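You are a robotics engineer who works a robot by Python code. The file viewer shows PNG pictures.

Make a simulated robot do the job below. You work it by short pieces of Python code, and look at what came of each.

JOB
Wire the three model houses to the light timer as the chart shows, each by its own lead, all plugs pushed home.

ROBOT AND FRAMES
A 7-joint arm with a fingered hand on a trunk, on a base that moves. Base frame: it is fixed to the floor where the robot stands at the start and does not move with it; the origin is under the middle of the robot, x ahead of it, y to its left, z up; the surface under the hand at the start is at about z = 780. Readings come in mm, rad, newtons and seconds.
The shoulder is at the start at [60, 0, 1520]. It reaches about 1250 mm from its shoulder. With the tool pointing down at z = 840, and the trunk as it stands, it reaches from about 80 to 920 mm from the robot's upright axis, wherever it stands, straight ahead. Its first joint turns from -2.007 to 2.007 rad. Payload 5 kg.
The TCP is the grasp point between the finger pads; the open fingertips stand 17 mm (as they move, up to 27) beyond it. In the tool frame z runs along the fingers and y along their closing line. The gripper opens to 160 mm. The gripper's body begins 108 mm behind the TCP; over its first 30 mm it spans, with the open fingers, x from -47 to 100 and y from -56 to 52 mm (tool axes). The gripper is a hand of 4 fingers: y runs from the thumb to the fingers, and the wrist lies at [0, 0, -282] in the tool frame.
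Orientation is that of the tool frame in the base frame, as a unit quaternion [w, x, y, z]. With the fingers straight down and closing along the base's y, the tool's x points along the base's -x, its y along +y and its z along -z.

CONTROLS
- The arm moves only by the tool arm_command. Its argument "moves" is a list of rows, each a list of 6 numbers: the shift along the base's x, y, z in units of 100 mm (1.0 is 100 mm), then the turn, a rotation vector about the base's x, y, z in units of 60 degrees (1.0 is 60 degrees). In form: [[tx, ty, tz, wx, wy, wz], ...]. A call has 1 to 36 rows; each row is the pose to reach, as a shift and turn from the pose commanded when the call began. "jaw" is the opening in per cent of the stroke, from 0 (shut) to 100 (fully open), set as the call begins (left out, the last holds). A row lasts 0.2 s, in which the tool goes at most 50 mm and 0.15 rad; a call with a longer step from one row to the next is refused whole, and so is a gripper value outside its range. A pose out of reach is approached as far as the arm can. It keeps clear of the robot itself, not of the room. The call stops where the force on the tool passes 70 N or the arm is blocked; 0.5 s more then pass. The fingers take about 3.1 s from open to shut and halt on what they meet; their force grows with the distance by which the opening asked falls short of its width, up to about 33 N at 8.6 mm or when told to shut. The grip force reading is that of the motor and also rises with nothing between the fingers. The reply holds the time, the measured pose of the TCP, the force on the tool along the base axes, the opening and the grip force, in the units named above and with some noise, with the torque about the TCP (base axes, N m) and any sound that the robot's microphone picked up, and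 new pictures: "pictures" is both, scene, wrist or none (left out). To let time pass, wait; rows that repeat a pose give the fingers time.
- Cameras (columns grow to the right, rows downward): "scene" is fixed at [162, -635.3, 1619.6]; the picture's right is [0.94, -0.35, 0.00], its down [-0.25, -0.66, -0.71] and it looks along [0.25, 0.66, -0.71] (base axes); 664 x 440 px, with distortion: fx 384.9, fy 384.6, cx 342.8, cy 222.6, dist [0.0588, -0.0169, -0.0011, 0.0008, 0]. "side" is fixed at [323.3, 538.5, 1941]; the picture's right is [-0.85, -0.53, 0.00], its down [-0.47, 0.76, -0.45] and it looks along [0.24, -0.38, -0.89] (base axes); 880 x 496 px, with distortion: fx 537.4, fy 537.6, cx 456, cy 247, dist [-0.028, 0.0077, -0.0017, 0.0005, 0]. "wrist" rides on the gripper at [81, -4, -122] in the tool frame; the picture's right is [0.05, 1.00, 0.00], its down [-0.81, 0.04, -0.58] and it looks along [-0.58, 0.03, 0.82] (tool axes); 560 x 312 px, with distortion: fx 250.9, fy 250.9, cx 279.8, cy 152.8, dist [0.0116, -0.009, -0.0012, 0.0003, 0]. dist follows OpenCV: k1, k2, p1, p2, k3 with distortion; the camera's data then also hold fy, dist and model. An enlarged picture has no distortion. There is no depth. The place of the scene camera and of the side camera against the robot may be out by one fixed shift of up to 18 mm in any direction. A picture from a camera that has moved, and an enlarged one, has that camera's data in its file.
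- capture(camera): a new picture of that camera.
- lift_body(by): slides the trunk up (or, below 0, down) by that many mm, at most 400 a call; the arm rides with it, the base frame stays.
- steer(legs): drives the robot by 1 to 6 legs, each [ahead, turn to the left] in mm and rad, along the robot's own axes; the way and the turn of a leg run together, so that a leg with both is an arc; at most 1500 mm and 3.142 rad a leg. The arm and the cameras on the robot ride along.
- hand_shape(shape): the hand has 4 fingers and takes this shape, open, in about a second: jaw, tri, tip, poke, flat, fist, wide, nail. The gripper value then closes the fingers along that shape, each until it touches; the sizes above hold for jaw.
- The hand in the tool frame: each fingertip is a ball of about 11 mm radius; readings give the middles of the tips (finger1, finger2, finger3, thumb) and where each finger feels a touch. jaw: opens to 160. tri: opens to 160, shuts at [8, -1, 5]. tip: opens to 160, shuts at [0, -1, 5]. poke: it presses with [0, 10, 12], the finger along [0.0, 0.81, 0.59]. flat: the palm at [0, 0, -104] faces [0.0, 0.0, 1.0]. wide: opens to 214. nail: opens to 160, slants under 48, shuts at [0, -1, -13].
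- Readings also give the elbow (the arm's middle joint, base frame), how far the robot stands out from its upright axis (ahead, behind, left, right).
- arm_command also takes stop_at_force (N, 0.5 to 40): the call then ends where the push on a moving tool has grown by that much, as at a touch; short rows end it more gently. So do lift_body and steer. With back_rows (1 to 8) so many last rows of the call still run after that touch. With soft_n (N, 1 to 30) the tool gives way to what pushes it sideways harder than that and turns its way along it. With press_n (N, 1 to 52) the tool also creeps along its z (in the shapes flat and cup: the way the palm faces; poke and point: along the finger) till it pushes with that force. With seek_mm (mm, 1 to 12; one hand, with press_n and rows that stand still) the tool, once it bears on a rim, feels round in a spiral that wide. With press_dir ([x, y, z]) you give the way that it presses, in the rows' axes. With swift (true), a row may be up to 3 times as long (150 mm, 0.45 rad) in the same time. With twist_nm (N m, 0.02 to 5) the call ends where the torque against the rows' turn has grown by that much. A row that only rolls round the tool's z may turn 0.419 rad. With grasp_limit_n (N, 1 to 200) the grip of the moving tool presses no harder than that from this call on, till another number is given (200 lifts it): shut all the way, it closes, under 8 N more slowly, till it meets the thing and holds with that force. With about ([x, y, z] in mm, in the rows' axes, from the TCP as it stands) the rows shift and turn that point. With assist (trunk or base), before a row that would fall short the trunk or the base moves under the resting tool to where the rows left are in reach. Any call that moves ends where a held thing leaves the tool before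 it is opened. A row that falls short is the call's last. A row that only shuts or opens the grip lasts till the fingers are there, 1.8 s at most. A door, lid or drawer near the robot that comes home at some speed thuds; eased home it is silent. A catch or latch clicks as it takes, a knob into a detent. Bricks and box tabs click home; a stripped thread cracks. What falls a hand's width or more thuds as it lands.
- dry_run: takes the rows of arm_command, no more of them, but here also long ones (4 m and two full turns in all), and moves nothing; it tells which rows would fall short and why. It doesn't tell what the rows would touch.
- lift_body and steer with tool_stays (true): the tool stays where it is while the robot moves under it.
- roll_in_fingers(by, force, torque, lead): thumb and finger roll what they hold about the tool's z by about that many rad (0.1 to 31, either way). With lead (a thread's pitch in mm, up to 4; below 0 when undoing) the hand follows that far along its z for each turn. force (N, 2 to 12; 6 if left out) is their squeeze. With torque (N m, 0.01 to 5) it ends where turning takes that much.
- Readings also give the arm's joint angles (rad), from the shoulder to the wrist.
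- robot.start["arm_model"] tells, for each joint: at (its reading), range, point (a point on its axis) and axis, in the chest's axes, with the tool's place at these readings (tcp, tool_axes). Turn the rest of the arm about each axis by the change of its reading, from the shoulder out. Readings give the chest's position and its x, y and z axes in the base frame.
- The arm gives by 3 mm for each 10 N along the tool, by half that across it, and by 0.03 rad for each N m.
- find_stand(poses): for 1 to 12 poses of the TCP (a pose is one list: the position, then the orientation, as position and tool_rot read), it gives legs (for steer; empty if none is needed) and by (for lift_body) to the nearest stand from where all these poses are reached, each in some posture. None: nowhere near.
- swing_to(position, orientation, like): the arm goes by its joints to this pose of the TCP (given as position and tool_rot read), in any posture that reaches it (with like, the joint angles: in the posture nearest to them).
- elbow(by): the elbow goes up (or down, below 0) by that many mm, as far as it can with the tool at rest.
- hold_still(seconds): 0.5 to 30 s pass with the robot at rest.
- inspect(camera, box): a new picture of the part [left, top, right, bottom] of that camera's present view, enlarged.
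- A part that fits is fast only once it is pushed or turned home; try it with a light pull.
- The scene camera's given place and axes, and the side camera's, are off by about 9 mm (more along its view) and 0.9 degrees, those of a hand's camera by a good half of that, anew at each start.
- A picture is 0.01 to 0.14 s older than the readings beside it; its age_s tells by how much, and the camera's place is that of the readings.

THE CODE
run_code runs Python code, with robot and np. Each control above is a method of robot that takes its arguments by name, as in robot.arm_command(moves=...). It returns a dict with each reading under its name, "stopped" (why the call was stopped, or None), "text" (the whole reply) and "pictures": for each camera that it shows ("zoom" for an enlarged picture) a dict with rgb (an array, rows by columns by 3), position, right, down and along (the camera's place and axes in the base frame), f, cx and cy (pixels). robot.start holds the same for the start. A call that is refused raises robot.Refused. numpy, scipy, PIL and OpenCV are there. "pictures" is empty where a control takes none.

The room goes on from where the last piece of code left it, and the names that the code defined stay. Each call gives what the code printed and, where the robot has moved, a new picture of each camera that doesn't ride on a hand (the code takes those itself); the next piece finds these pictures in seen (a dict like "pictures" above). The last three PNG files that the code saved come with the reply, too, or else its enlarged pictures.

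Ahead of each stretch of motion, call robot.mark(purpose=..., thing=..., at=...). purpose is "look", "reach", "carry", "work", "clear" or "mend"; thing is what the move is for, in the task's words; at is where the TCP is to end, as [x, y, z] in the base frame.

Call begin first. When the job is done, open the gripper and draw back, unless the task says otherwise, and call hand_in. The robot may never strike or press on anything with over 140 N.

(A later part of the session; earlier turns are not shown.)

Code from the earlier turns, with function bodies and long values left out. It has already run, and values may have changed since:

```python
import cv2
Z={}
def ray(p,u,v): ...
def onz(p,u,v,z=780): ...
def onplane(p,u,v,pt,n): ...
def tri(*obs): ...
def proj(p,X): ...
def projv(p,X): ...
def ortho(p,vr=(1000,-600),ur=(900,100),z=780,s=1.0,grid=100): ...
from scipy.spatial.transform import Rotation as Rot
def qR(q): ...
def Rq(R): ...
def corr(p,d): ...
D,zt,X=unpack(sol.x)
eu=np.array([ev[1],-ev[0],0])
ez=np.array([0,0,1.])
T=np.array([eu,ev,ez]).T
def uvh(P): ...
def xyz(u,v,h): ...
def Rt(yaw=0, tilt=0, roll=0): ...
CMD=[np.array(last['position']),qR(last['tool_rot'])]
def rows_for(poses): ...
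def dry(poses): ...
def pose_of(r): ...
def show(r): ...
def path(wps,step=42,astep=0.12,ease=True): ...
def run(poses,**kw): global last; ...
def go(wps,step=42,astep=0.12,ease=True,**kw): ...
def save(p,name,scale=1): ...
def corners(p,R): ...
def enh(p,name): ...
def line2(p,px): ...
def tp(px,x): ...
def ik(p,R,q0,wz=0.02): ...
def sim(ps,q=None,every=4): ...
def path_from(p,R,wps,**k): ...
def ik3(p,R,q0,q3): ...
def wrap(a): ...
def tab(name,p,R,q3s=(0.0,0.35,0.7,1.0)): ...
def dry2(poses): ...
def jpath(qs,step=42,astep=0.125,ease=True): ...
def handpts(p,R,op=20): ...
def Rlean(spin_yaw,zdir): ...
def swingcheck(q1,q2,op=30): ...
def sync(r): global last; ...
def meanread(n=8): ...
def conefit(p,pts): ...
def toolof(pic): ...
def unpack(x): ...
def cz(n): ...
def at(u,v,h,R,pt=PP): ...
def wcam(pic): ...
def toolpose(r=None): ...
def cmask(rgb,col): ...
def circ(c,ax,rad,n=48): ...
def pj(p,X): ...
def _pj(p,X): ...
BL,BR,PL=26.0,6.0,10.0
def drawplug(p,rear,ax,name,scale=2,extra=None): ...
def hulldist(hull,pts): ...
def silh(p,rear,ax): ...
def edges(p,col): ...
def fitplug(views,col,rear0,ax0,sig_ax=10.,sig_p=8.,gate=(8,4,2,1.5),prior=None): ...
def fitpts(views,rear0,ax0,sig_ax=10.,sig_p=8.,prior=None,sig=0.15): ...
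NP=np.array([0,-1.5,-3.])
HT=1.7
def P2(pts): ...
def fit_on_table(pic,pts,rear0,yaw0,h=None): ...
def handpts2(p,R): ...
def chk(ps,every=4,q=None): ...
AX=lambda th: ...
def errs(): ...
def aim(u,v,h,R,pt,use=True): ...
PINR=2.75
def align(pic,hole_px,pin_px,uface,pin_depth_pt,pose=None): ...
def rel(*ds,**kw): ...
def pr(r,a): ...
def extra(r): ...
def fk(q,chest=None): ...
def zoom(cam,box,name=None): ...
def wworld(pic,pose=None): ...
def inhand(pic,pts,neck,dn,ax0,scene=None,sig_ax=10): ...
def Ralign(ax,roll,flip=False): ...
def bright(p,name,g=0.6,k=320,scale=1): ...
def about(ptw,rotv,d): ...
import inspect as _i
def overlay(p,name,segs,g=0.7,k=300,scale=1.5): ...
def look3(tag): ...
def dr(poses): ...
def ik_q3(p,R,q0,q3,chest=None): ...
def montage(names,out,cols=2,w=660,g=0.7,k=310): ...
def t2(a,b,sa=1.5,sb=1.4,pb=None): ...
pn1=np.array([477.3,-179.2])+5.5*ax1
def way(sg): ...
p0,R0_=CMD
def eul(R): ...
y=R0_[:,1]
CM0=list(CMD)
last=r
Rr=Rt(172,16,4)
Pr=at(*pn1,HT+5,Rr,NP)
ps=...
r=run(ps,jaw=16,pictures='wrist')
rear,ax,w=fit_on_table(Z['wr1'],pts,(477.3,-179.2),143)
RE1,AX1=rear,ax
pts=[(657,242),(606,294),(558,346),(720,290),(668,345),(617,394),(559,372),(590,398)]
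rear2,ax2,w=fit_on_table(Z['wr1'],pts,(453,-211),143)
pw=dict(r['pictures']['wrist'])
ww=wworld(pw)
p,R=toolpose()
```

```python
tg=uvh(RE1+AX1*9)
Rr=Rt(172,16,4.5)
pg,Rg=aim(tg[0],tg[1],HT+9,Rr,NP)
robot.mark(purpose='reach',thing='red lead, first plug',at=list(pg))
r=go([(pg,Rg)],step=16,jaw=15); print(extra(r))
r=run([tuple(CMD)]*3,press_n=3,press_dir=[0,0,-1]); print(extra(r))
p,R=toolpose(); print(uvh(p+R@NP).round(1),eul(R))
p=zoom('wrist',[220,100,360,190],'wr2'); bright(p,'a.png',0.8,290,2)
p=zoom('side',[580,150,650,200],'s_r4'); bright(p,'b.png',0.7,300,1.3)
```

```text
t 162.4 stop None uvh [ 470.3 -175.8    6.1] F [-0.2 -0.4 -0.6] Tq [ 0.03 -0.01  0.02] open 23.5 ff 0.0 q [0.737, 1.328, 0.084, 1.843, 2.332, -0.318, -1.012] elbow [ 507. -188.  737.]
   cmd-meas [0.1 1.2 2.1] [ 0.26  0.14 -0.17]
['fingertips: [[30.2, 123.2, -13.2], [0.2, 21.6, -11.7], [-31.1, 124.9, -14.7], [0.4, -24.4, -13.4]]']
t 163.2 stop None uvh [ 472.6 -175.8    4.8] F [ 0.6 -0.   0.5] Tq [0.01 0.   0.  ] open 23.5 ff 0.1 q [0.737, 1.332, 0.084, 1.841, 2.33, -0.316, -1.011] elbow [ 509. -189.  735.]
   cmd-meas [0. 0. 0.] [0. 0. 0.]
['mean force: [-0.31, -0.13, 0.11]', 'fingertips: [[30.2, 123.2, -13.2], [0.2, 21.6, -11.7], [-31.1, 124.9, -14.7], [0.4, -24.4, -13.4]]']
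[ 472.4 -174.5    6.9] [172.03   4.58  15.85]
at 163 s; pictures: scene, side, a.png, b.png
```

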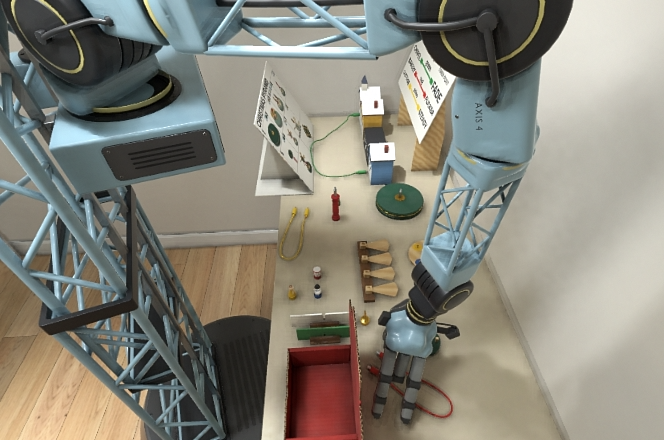

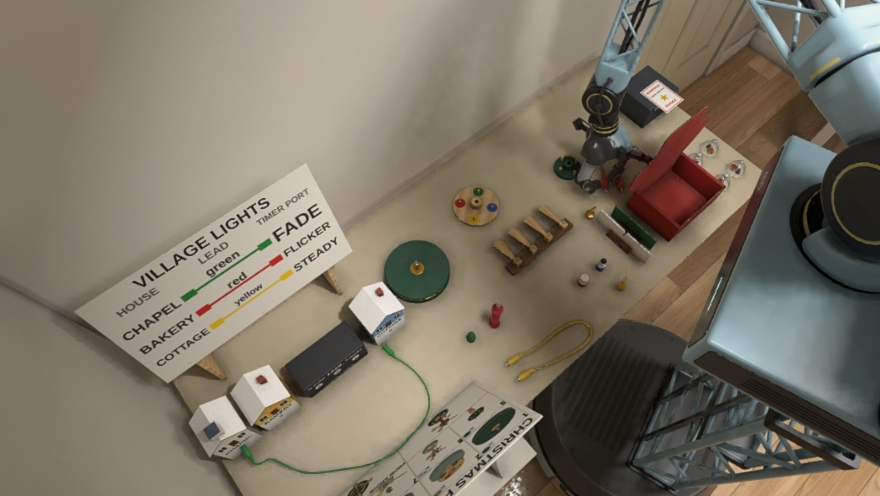

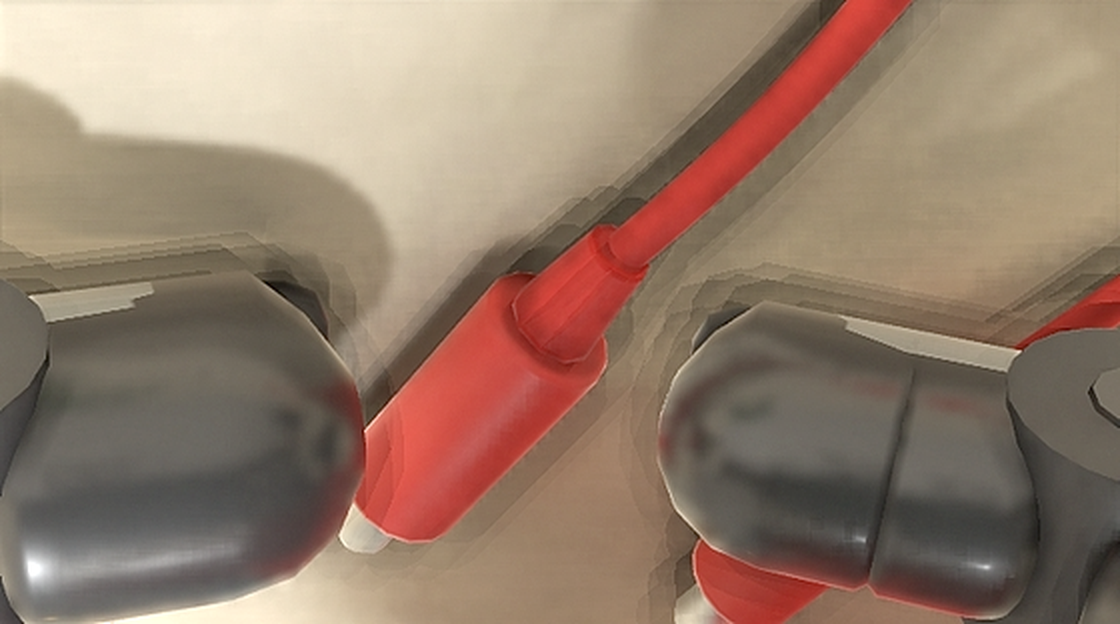

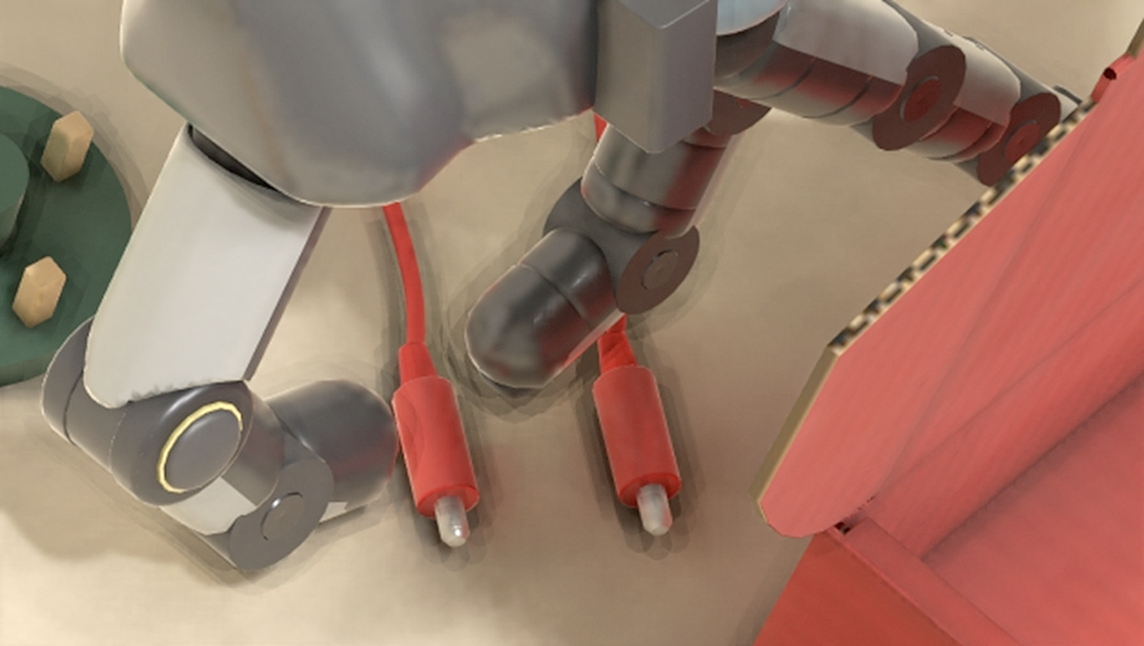

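```python
pq=CMD[0]+AX1*2.0-ez*1.5
r=run([(pq,CMD[1])]*4,press_n=3,press_dir=[0,0,-1]); print(extra(r))
if (T.T@np.array(r['wrist_force']))[2]>1.5 or 'touch' in r['text']:
    robot.mark(purpose='reach',thing='red lead, first plug',at=list(CMD[0]))
    r=run([tuple(CMD)]*3,press_n=3,press_dir=[0,0,-1],jaw=0,grasp_limit_n=7); print(extra(r))
p,R=toolpose(); print(uvh(p+R@NP).round(1),eul(R))
p=zoom('wrist',[220,100,360,190],'wr3'); bright(p,'a.png',0.8,290,2)
p=zoom('side',[580,150,650,200],'s_r5'); bright(p,'b.png',0.7,300,1.3)
```

```text
t 164.2 stop None uvh [ 470.5 -174.3    2.4] F [ 0.2 -0.   4. ] Tq [ 0.11 -0.04  0.01] open 23.7 ff 0.1 q [0.735, 1.335, 0.082, 1.841, 2.327, -0.309, -1.007] elbow [ 509. -187.  734.]
   cmd-meas [0. 0. 0.] [0. 0. 0.]
['mean force: [0.45, 0.02, 3.65]', 'fingertips: [[30.2, 123.2, -13.2], [0.2, 21.6, -11.7], [-31.1, 124.9, -14.7], [-0.9, -24.0, -15.6]]', 'touch: [-, -, -, [7.5, -24.5, -2.6]]']
t 165.9 stop None uvh [ 469.2 -175.1    3.9] F [ 0.3 -0.5  2.6] Tq [-0.28 -0.01 -0.01] open 5.1 ff 7.1 q [0.724, 1.333, 0.073, 1.845, 2.327, -0.305, -0.997] elbow [ 509. -183.  733.]
   cmd-meas [0. 0. 0.] [0. 0. 0.]
['mean force: [-0.25, -0.34, 2.43]', 'fingertips: [[29.0, 114.6, -5.7], [0.9, 11.4, -12.0], [-30.5, 112.6, -4.4], [-0.8, -16.8, -14.4]]', 'touch: [[33.1, 113.0, 3.2], [-2.1, 3.1, -5.1], -, [-5.3, -8.2, -5.4]]']
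[ 470.  -173.8    5.9] [171.95   4.95  15.68]
at 166 s; pictures: scene, side, a.png, b.png
```

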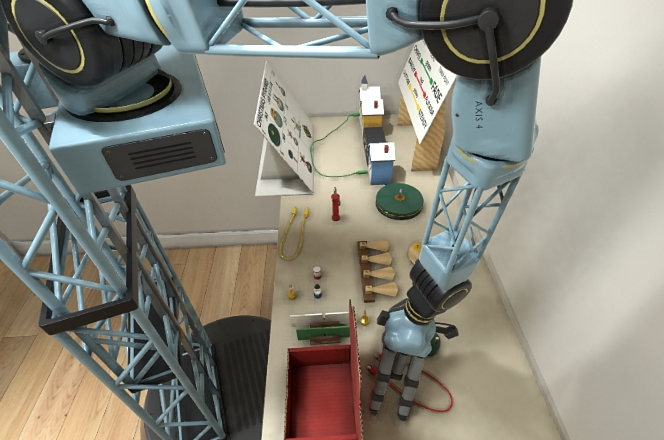

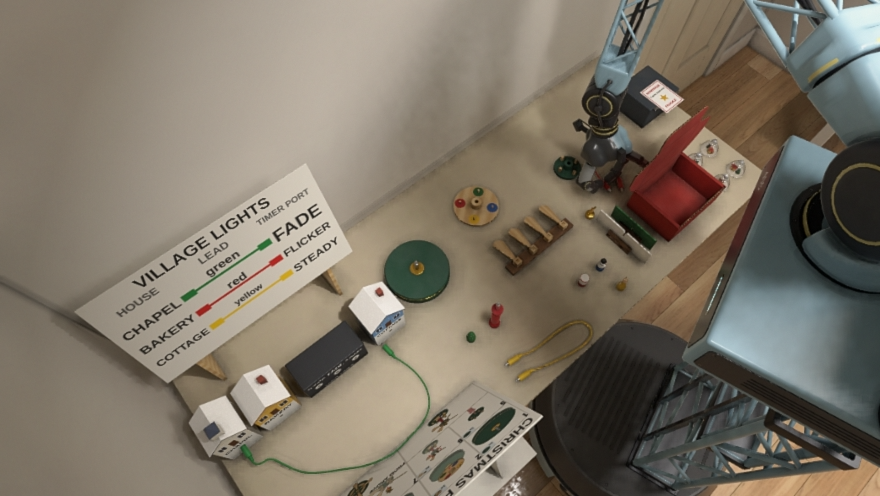

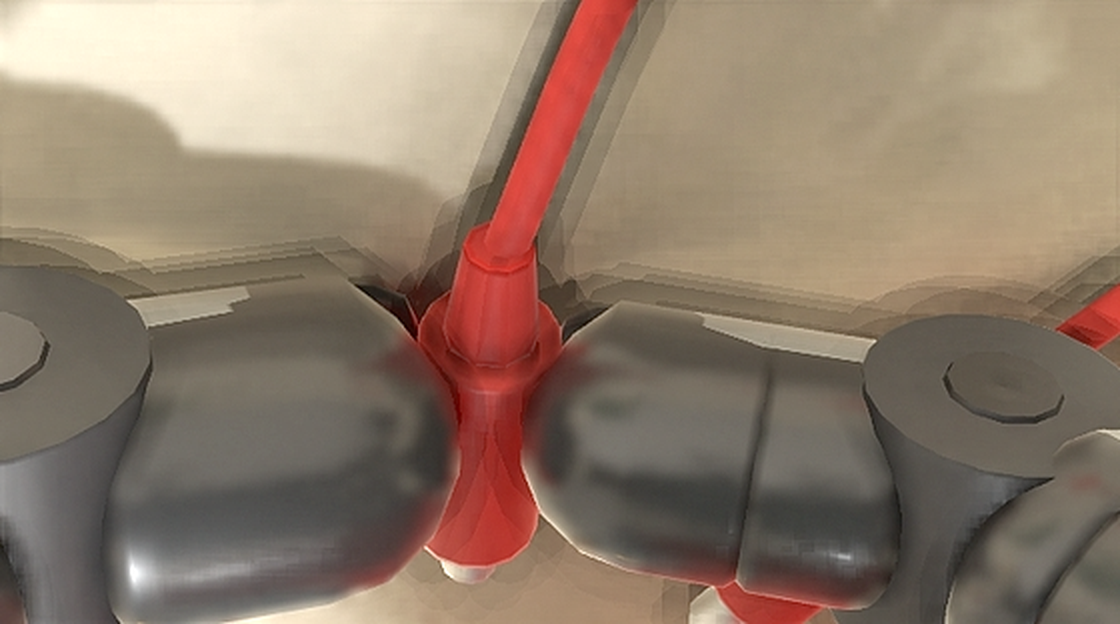

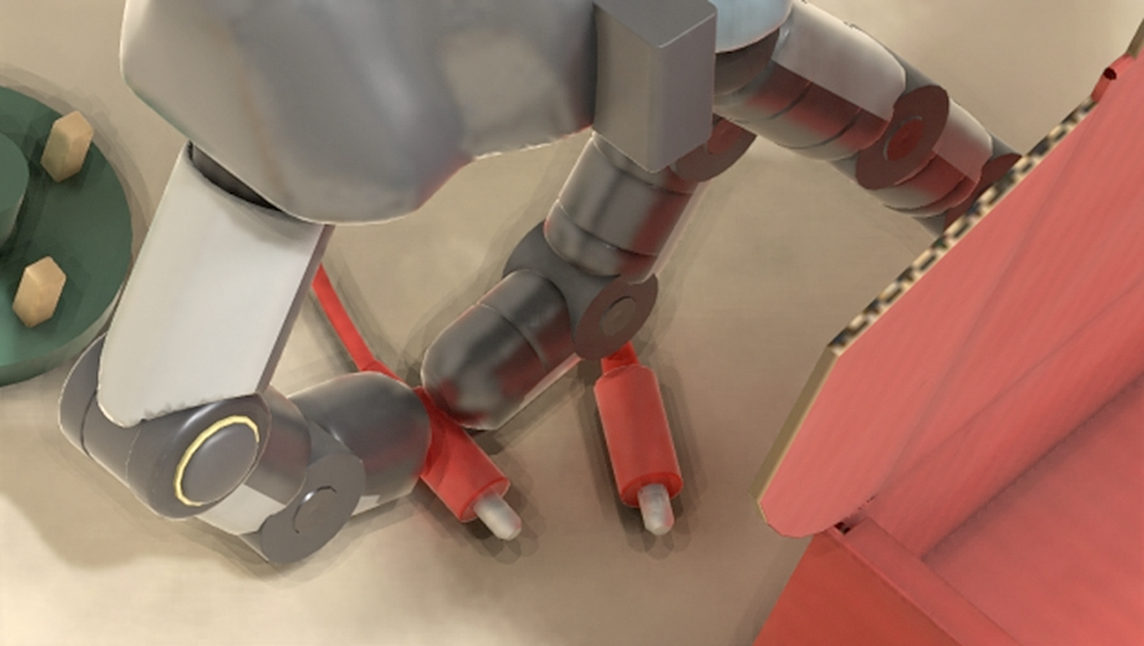

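```python
def W(u,v,h,yaw,t,rl,pt=NP):
    R=Rt(yaw,t,rl); return (at(u,v,h,R,pt),R)
p0,R0_=CMD
first=[(p0+ez*k,R0_) for k in (6,14,24,38)]
CM0=list(CMD); CMD[:]=first[-1]
rest=path([W(472,-184,120,-188,16,4.5),W(466,-190,300,-180,14,4),W(458,-170,440,-165,12,4),W(460,-20,500,-135,12,6),W(468,250,500,-70,18,12),W(474,480,480,-22,24,20),W(476,562,430,-8,24,24)],step=36,astep=0.12)
CMD[:]=CM0
q=chk(first+rest,every=3); print(len(first+rest))
CMD[:]=rest[-1]
down=path([W(474,565,385,-6,22,26),W(430,572,320,-4,20,28),W(420,590,200,-2,16,33),W(440,612,90,-0.8,12,37),W(462,614,37,-0.8,10,38)],step=30)
CMD[:]=CM0
chk(down,every=2,q=q)
```

```text
0 [ 469. -175.   10.] [ 0.73  1.32  0.07  1.86  2.33 -0.3  -1.  ] 0.0 u 415.0 607.0 elb [ 510. -181.  741.]
3 [ 469. -175.   42.] [ 0.74  1.26  0.08  1.91  2.33 -0.32 -1.  ] 0.0 u 415.0 607.0 elb [ 503. -183.  772.]
6 [ 471. -186.  129.] [ 0.82  1.09  0.15  2.01  2.36 -0.41 -1.08] 0.0 u 417.0 608.0 elb [ 464. -203.  853.]
9 [ 467. -191.  235.] [ 0.89  0.87  0.24  2.13  2.38 -0.5  -1.19] 0.0 u 423.0 601.0 elb [ 404. -200.  949.]
12 [ 464. -190.  341.] [ 0.99  0.66  0.36  2.22  2.44 -0.61 -1.37] 0.0 u 435.0 594.0 elb [ 327. -183. 1031.]
15 [ 457. -170.  441.] [ 1.09  0.43  0.52  2.29  2.54 -0.72 -1.63] 0.0 u 420.0 581.0 elb [ 245. -138. 1097.]
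18 [458. -82. 487.] [ 1.02  0.3   0.67  2.36  2.56 -0.75 -1.75] 0.0 u 403.0 565.0 elb [ 211.  -78. 1127.]
21 [462.  16. 497.] [ 0.86  0.27  0.79  2.4   2.5  -0.75 -1.75] 0.0 u 393.0 587.0 elb [ 211.  -41. 1133.]
24 [465. 100. 497.] [ 0.7   0.29  0.86  2.41  2.36 -0.76 -1.75] 0.0 u 381.0 595.0 elb [ 227.  -16. 1130.]
27 [468. 182. 498.] [ 0.53  0.34  0.92  2.39  2.21 -0.79 -1.77] 0.0 u 355.0 589.0 elb [ 252.    9. 1122.]
30 [471. 271. 497.] [ 0.37  0.41  0.95  2.34  2.05 -0.83 -1.82] 0.0 u 325.0 592.0 elb [ 283.   38. 1107.]
33 [473. 371. 492.] [ 0.21  0.49  0.95  2.29  1.82 -0.82 -1.85] 0.0 u 295.0 579.0 elb [ 313.   76. 1087.]
36 [476. 471. 480.] [ 0.09  0.6   0.93  2.22  1.58 -0.8  -1.93] 0.0 u 282.0 552.0 elb [ 347.  118. 1057.]
39 [477. 555. 436.] [ 0.01  0.75  0.88  2.14  1.31 -0.73 -1.94] 0.0 u 292.0 529.0 elb [ 395.  155. 1005.]
40 [478. 564. 428.] [ 0.    0.78  0.88  2.13  1.27 -0.73 -1.94] 0.0 u 294.0 526.0 elb [402. 159. 996.]
41
0 [477. 565. 414.] [ 0.01  0.81  0.87  2.13  1.21 -0.72 -1.91] 0.0 u 297.0 525.0 elb [412. 160. 985.]
2 [463. 569. 360.] [ 0.02  0.93  0.87  2.15  1.01 -0.73 -1.8 ] 0.0 u 295.0 508.0 elb [449. 165. 936.]
4 [431. 575. 315.] [ 0.01  1.04  0.86  2.17  0.85 -0.79 -1.71] 0.0 u 271.0 474.0 elb [474. 180. 889.]
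6 [425. 584. 258.] [ 0.02  1.18  0.84  2.13  0.68 -0.81 -1.66] 0.0 u 276.0 466.0 elb [502. 183. 824.]
8 [421. 592. 202.] [ 0.03  1.31  0.81  2.08  0.53 -0.8  -1.63] 0.0 u 283.0 462.0 elb [522. 180. 758.]
10 [426. 604. 146.] [ 0.04  1.44  0.79  1.99  0.4  -0.75 -1.63] 0.0 u 292.0 466.0 elb [533. 175. 697.]
12 [440. 615.  91.] [ 0.07  1.55  0.77  1.87  0.29 -0.66 -1.64] 0.0 u 311.0 480.0 elb [537. 165. 639.]
14 [458. 617.  45.] [ 0.09  1.63  0.75  1.76  0.22 -0.57 -1.65] 0.0 u 333.0 499.0 elb [536. 154. 596.]
15 [463. 617.  36.] [ 0.09  1.65  0.75  1.74  0.21 -0.55 -1.65] 0.0 u 338.0 503.0 elb [536. 152. 588.]
at 166 s; pictures: none, as the robot has not moved
```

```python
robot.mark(purpose='carry',thing='red lead',at=list(rest[-1][0]))
r=run([(p0+ez*k,R0_) for k in (6,14,22,32)]); print(extra(r))
p=zoom('wrist',[220,100,360,190],'wr4'); bright(p,'a.png',0.8,290,2)
if r['opening']>3 and not r['stopped']:
    rest=path([W(472,-184,120,-188,16,4.5),W(466,-190,300,-180,14,4),W(458,-170,440,-165,12,4),W(460,-20,500,-135,12,6),W(468,250,500,-70,18,12),W(474,480,480,-22,24,20),W(476,562,430,-8,24,24)],step=37.5,astep=0.12)
    print(len(rest), dr(rest[:36])[:200])
```

```text
t 167.4 stop None uvh [ 470.2 -175.4   34.9] F [-0.5  0.3  0. ] Tq [-0.    0.01 -0.01] open 3.6 ff 3.3 q [0.749, 1.271, 0.098, 1.895, 2.318, -0.328, -1.0] elbow [ 498. -188.  767.]
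   cmd-meas [-0.9  0.3  1. ] [-0.5   0.01 -0.18]
['fingertips: [[29.6, 108.9, -3.0], [0.9, 11.4, -12.0], [-29.7, 109.6, -2.0], [-0.8, -16.8, -14.4]]', 'touch: [-, [-2.4, 3.0, -3.0], -, [-4.4, -8.3, -3.7]]']
36 every row is in reach
fingertips at the last pose, as now bent (base frame): [[643.0, 504.0, 1240.0], [622.0, 405.0, 1219.0], [688.0, 472.0, 1262.0], [610.0, 382.0, 1210.0]]
at 167 s; pictures: scene, side, a.png
```

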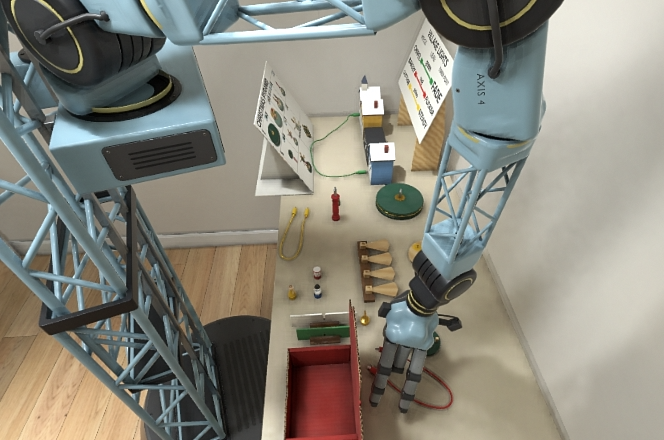

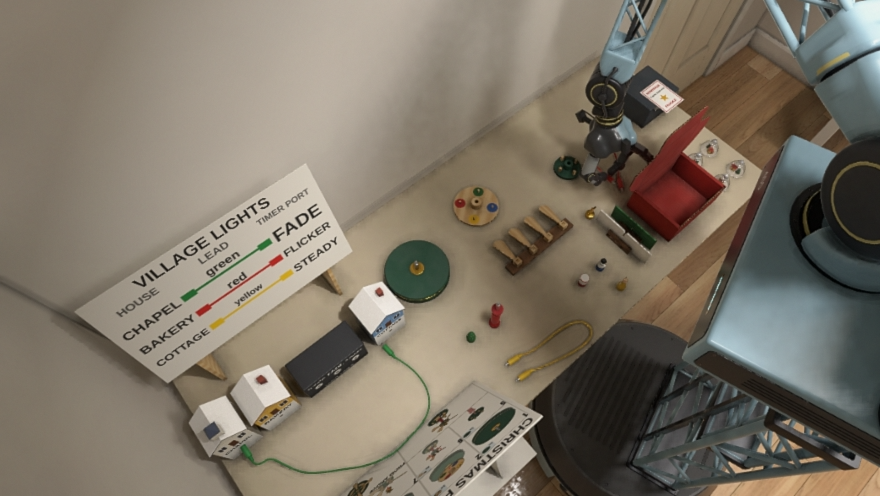

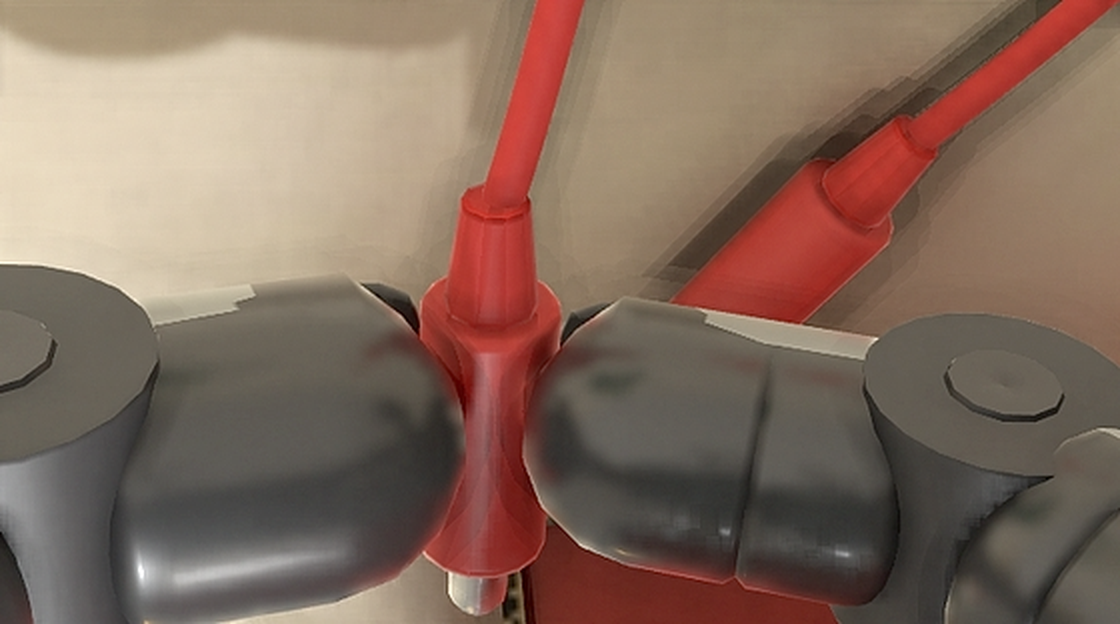

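```python
def fit_hand(pic,pts,rear0=(8,-2.5,-3),th=10,sig_p=4,sig_ax=12,name=None):
    w=wcam(pic); ax0=np.array([-np.cos(np.radians(th)),0,np.sin(np.radians(th))])
    rear,ax,e=fitpts([(w,P2(pts))],np.array(rear0,float),ax0,sig_ax=sig_ax,sig_p=sig_p)
    print('rear',rear.round(1),'theta',np.degrees(np.arcsin(ax[2])).round(1),'skew',np.degrees(np.arcsin(ax[1])).round(1),'z at x=-3',(rear[2]+ax[2]*(-3-rear[0])/ax[0]).round(1),'tip',(rear+ax*(BL+PL)).round(1),'res',e[:len(pts)].max())
    if name: drawplug(w,rear,ax,name)
    return rear,ax
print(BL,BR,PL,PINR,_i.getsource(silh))
fit_hand(Z['wr4'],[(420,305),(422,325),(560,305),(558,335),(440,279),(545,283),(424,553),(545,535),(450,572),(490,577),(525,565)],name='a.png')
fit_hand(Z['wr3'],[(420,325),(561,335),(440,296),(548,305),(428,548),(535,525),(460,565),(490,566),(520,553)],name='b.png')
```

```text
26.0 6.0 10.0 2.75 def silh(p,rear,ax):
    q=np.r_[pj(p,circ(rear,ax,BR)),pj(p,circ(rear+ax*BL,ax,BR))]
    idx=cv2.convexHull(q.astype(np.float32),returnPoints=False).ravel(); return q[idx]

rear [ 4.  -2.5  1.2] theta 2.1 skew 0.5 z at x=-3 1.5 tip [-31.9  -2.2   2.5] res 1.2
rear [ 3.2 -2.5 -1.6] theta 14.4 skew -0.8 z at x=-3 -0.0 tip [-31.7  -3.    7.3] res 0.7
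at 167 s; pictures: a.png, b.png
```

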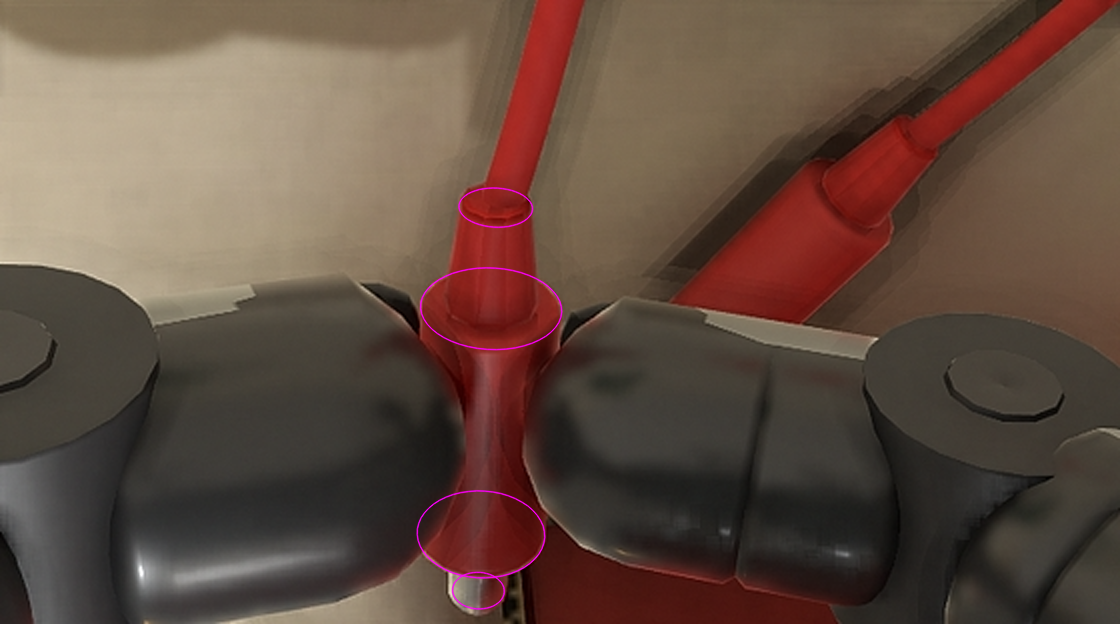

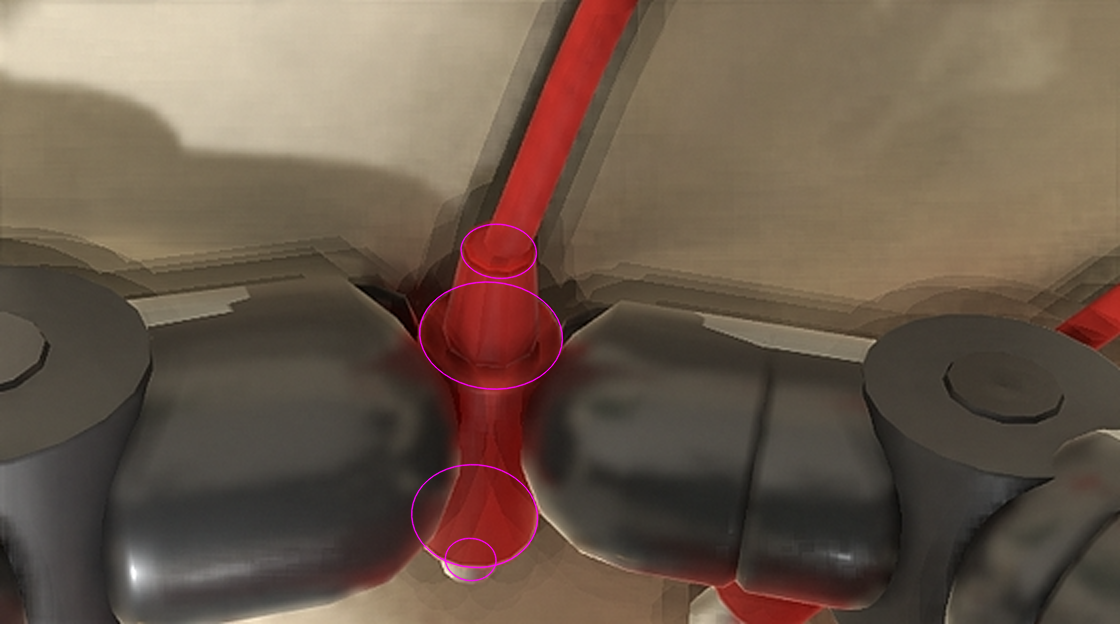

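```python
robot.mark(purpose='carry',thing='red lead',at=list(rest[-1][0]))
r=run(rest,jaw=0,grasp_limit_n=10); print(extra(r))
p=zoom('wrist',[220,100,360,190],'wr5'); bright(p,'a.png',0.8,290,2)
p=zoom('scene',[280,0,420,210],'c_r6'); bright(p,'b.png',0.8,280,1.5)
p=zoom('side',[280,300,480,480],'s_r6'); bright(p,'c.png',0.7,300,1.3)
```

```text
t 175.1 stop None uvh [478.1 565.4 427.2] F [-0.4 -0.  -0.8] Tq [ 0.02 -0.    0.01] open 2.7 ff 4.8 q [0.003, 0.791, 0.887, 2.121, 1.267, -0.747, -1.941] elbow [406. 156. 993.]
   cmd-meas [-0.6 -1.1  0.9] [0.21 0.26 0.4 ]
['fingertips: [[29.6, 95.5, 4.2], [-0.1, 10.6, -11.3], [-30.2, 95.0, 3.9], [0.5, -16.2, -14.6]]', 'touch: [-, [-2.1, 4.1, -3.3], -, [-0.7, -8.2, -3.6]]']
at 177 s; pictures: scene, side, a.png, b.png, c.png
```

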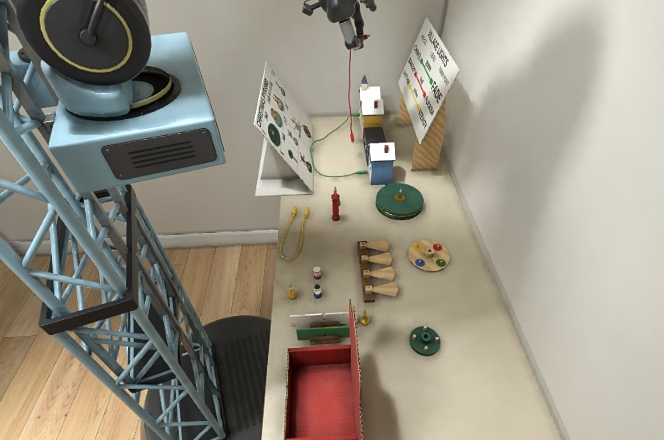

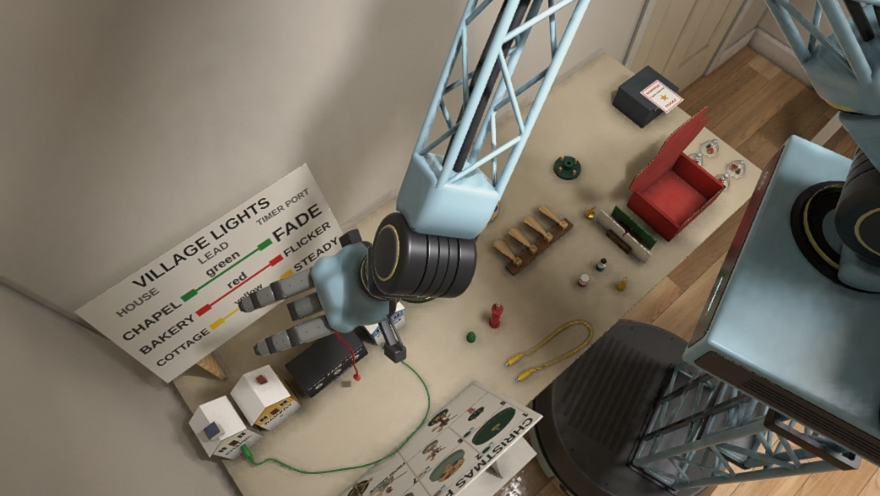

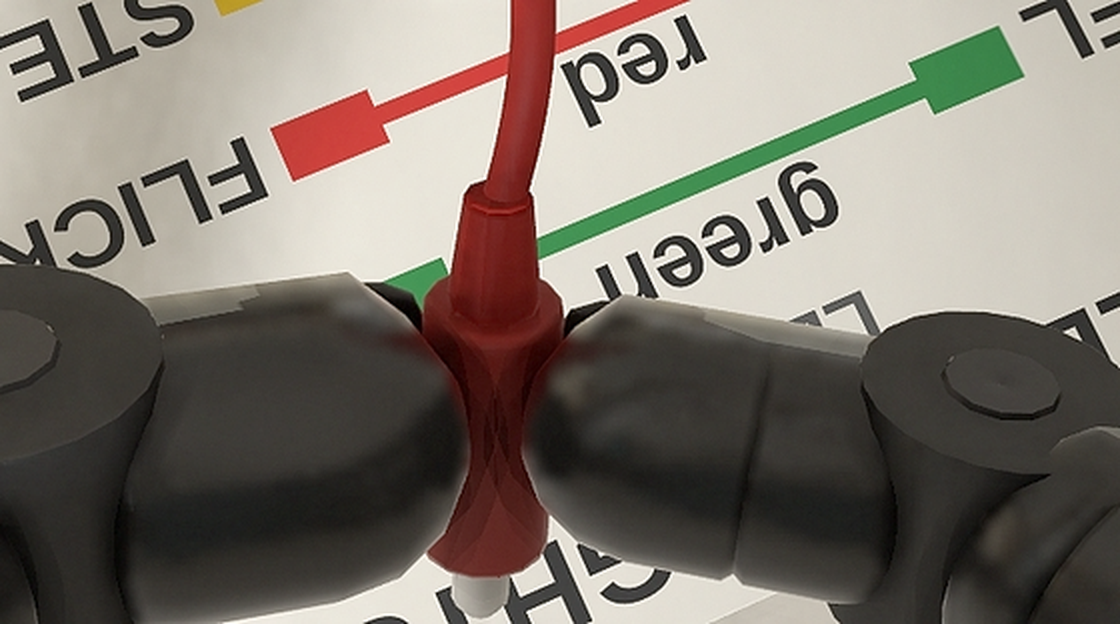

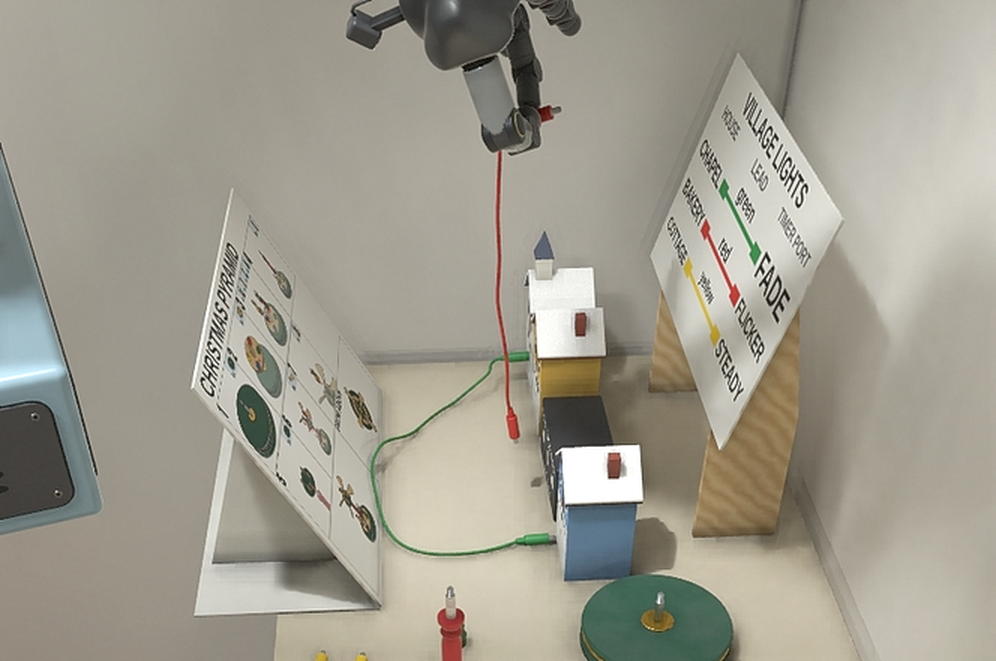

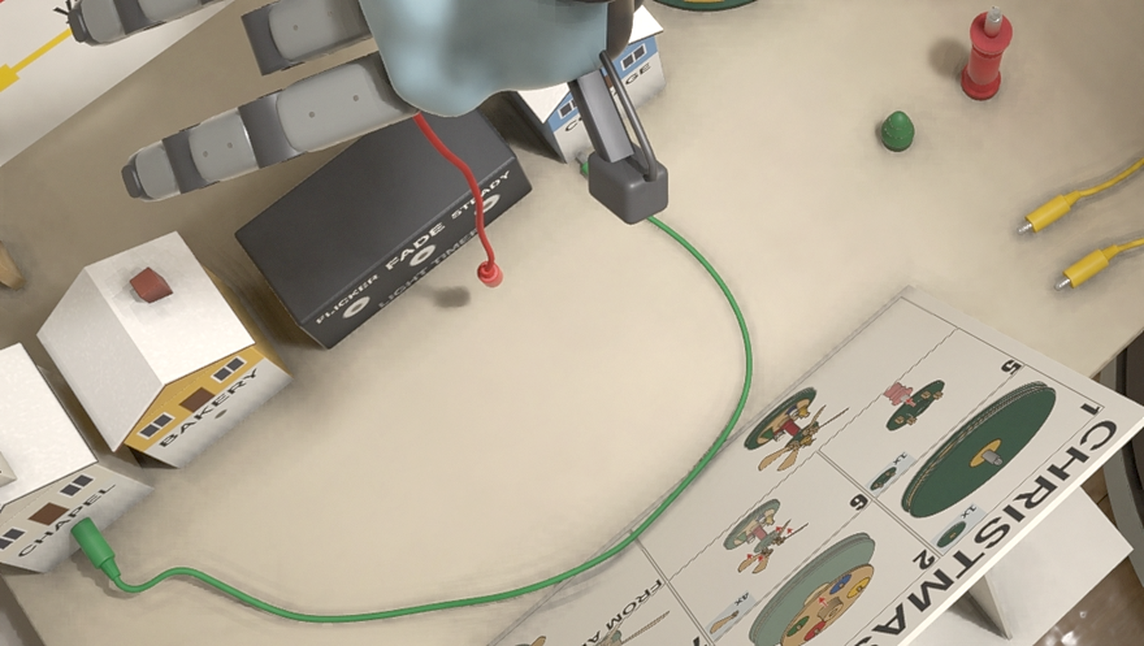

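```python
def redblob(p,box=None):
    im=p['rgb'].astype(float); m=(im[...,0]>1.7*im[...,1])&(im[...,0]>1.7*im[...,2])&(im[...,0]>70)
    return m
for k in range(3):
    a=zoom('scene',[335,115,370,155],'c_hp'); b=zoom('side',[340,360,375,395],'s_hp')
    out=[]
    for n in ('c_hp','s_hp'):
        m=redblob(Z[n]).astype(np.uint8); dt=cv2.distanceTransform(m,cv2.DIST_L2,5); ys,xs=np.nonzero(dt>0.75*dt.max()); out.append((cz(n),xs.mean(),ys.mean()))
    P,res=tri(*out); print(uvh(P).round(1),np.round(res,1))
bright(a,'a.png',0.8,280); bright(b,'b.png',0.7,300)
```

```text
[451.9 588.9  89.4] [0.1 0.1]
[451.9 588.9  89.4] [0.1 0.1]
[451.9 588.9  89.5] [0.1 0.1]
at 178 s; pictures: a.png, b.png
```

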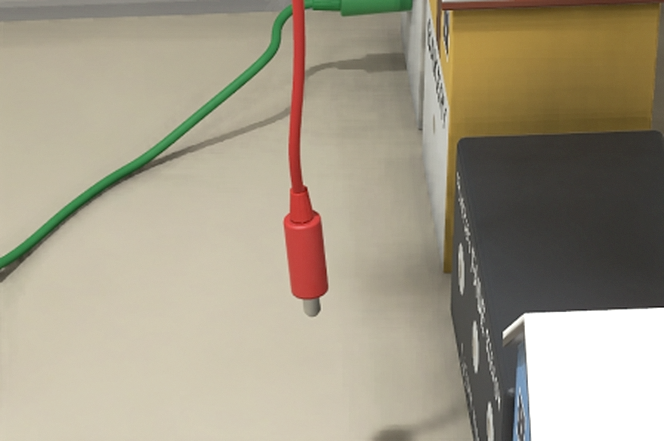

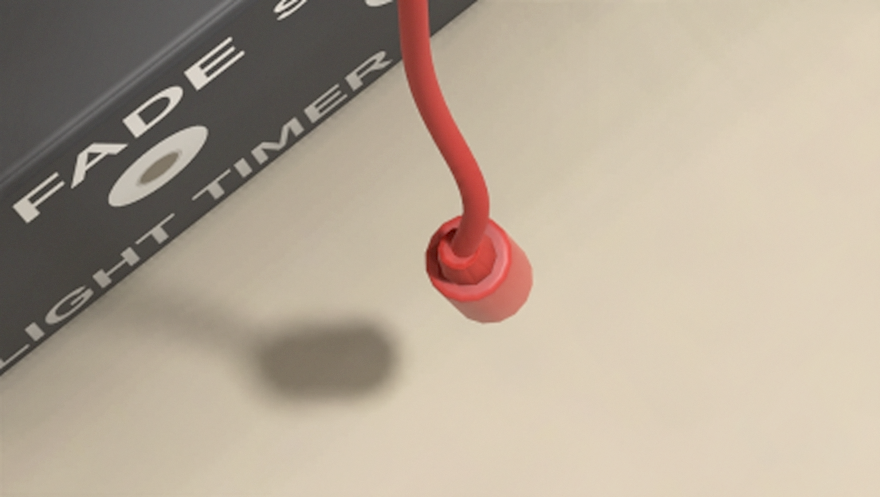

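```python
down=path([W(463,547,388,-6,21,26),W(457,544,362,-5,20,27),W(425,544,335,-4,19,28),W(390,548,298,-3,17,30),W(385,570,200,-2,13,34),W(420,600,90,-0.8,9,37),W(458,613.5,37,-0.8,7,38)],step=26)
chk(down,every=3)
robot.mark(purpose='carry',thing='red lead',at=list(down[-1][0]))
r=run(down); print(extra(r))
p=zoom('wrist',[220,110,360,230],'wr6'); bright(p,'a.png',0.8,290,2)
p=zoom('scene',[290,90,400,190],'c_r7'); bright(p,'b.png',0.8,280,1.5)
p=zoom('scene',[348,138,378,162],'c_r8'); bright(p,'c.png',0.7,300,1.5)
```

```text
0 [474. 559. 417.] [ 0.03  0.8   0.89  2.15  1.21 -0.72 -1.91] 0.0 u 295.0 521.0 elb [413. 153. 987.]
3 [447. 546. 348.] [ 0.08  0.96  0.89  2.22  0.92 -0.74 -1.76] 0.0 u 288.0 491.0 elb [464. 144. 925.]
6 [391. 551. 296.] [ 0.06  1.11  0.9   2.26  0.72 -0.84 -1.64] 0.0 u 247.0 433.0 elb [495. 160. 860.]
9 [387. 568. 221.] [ 0.07  1.29  0.85  2.18  0.52 -0.83 -1.62] 0.0 u 253.0 428.0 elb [526. 162. 769.]
12 [395. 587. 146.] [ 0.08  1.45  0.8   2.05  0.37 -0.75 -1.63] 0.0 u 267.0 436.0 elb [538. 159. 689.]
15 [426. 605.  78.] [ 0.1   1.58  0.77  1.87  0.26 -0.6  -1.65] 0.0 u 305.0 468.0 elb [541. 150. 626.]
18 [458. 617.  36.] [ 0.1   1.65  0.75  1.73  0.22 -0.48 -1.67] 0.0 u 341.0 500.0 elb [538. 147. 591.]
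t 182.3 stop None uvh [459.1 615.9  33.9] F [0.4 0.1 0.2] Tq [0.01 0.03 0.02] open 2.8 ff 4.7 q [0.084, 1.632, 0.733, 1.723, 0.22, -0.478, -1.649] elbow [534. 152. 596.]
   cmd-meas [-0.7  0.6  1.7] [0.61 0.2  0.15]
['fingertips: [[29.9, 96.7, 3.0], [-0.1, 10.6, -11.3], [-30.5, 97.2, 3.4], [0.2, -17.2, -14.1]]', 'touch: [-, [-0.8, 2.3, -3.3], -, [-1.0, -8.6, -3.2]]']
at 182 s; pictures: scene, side, a.png, b.png, c.png
```

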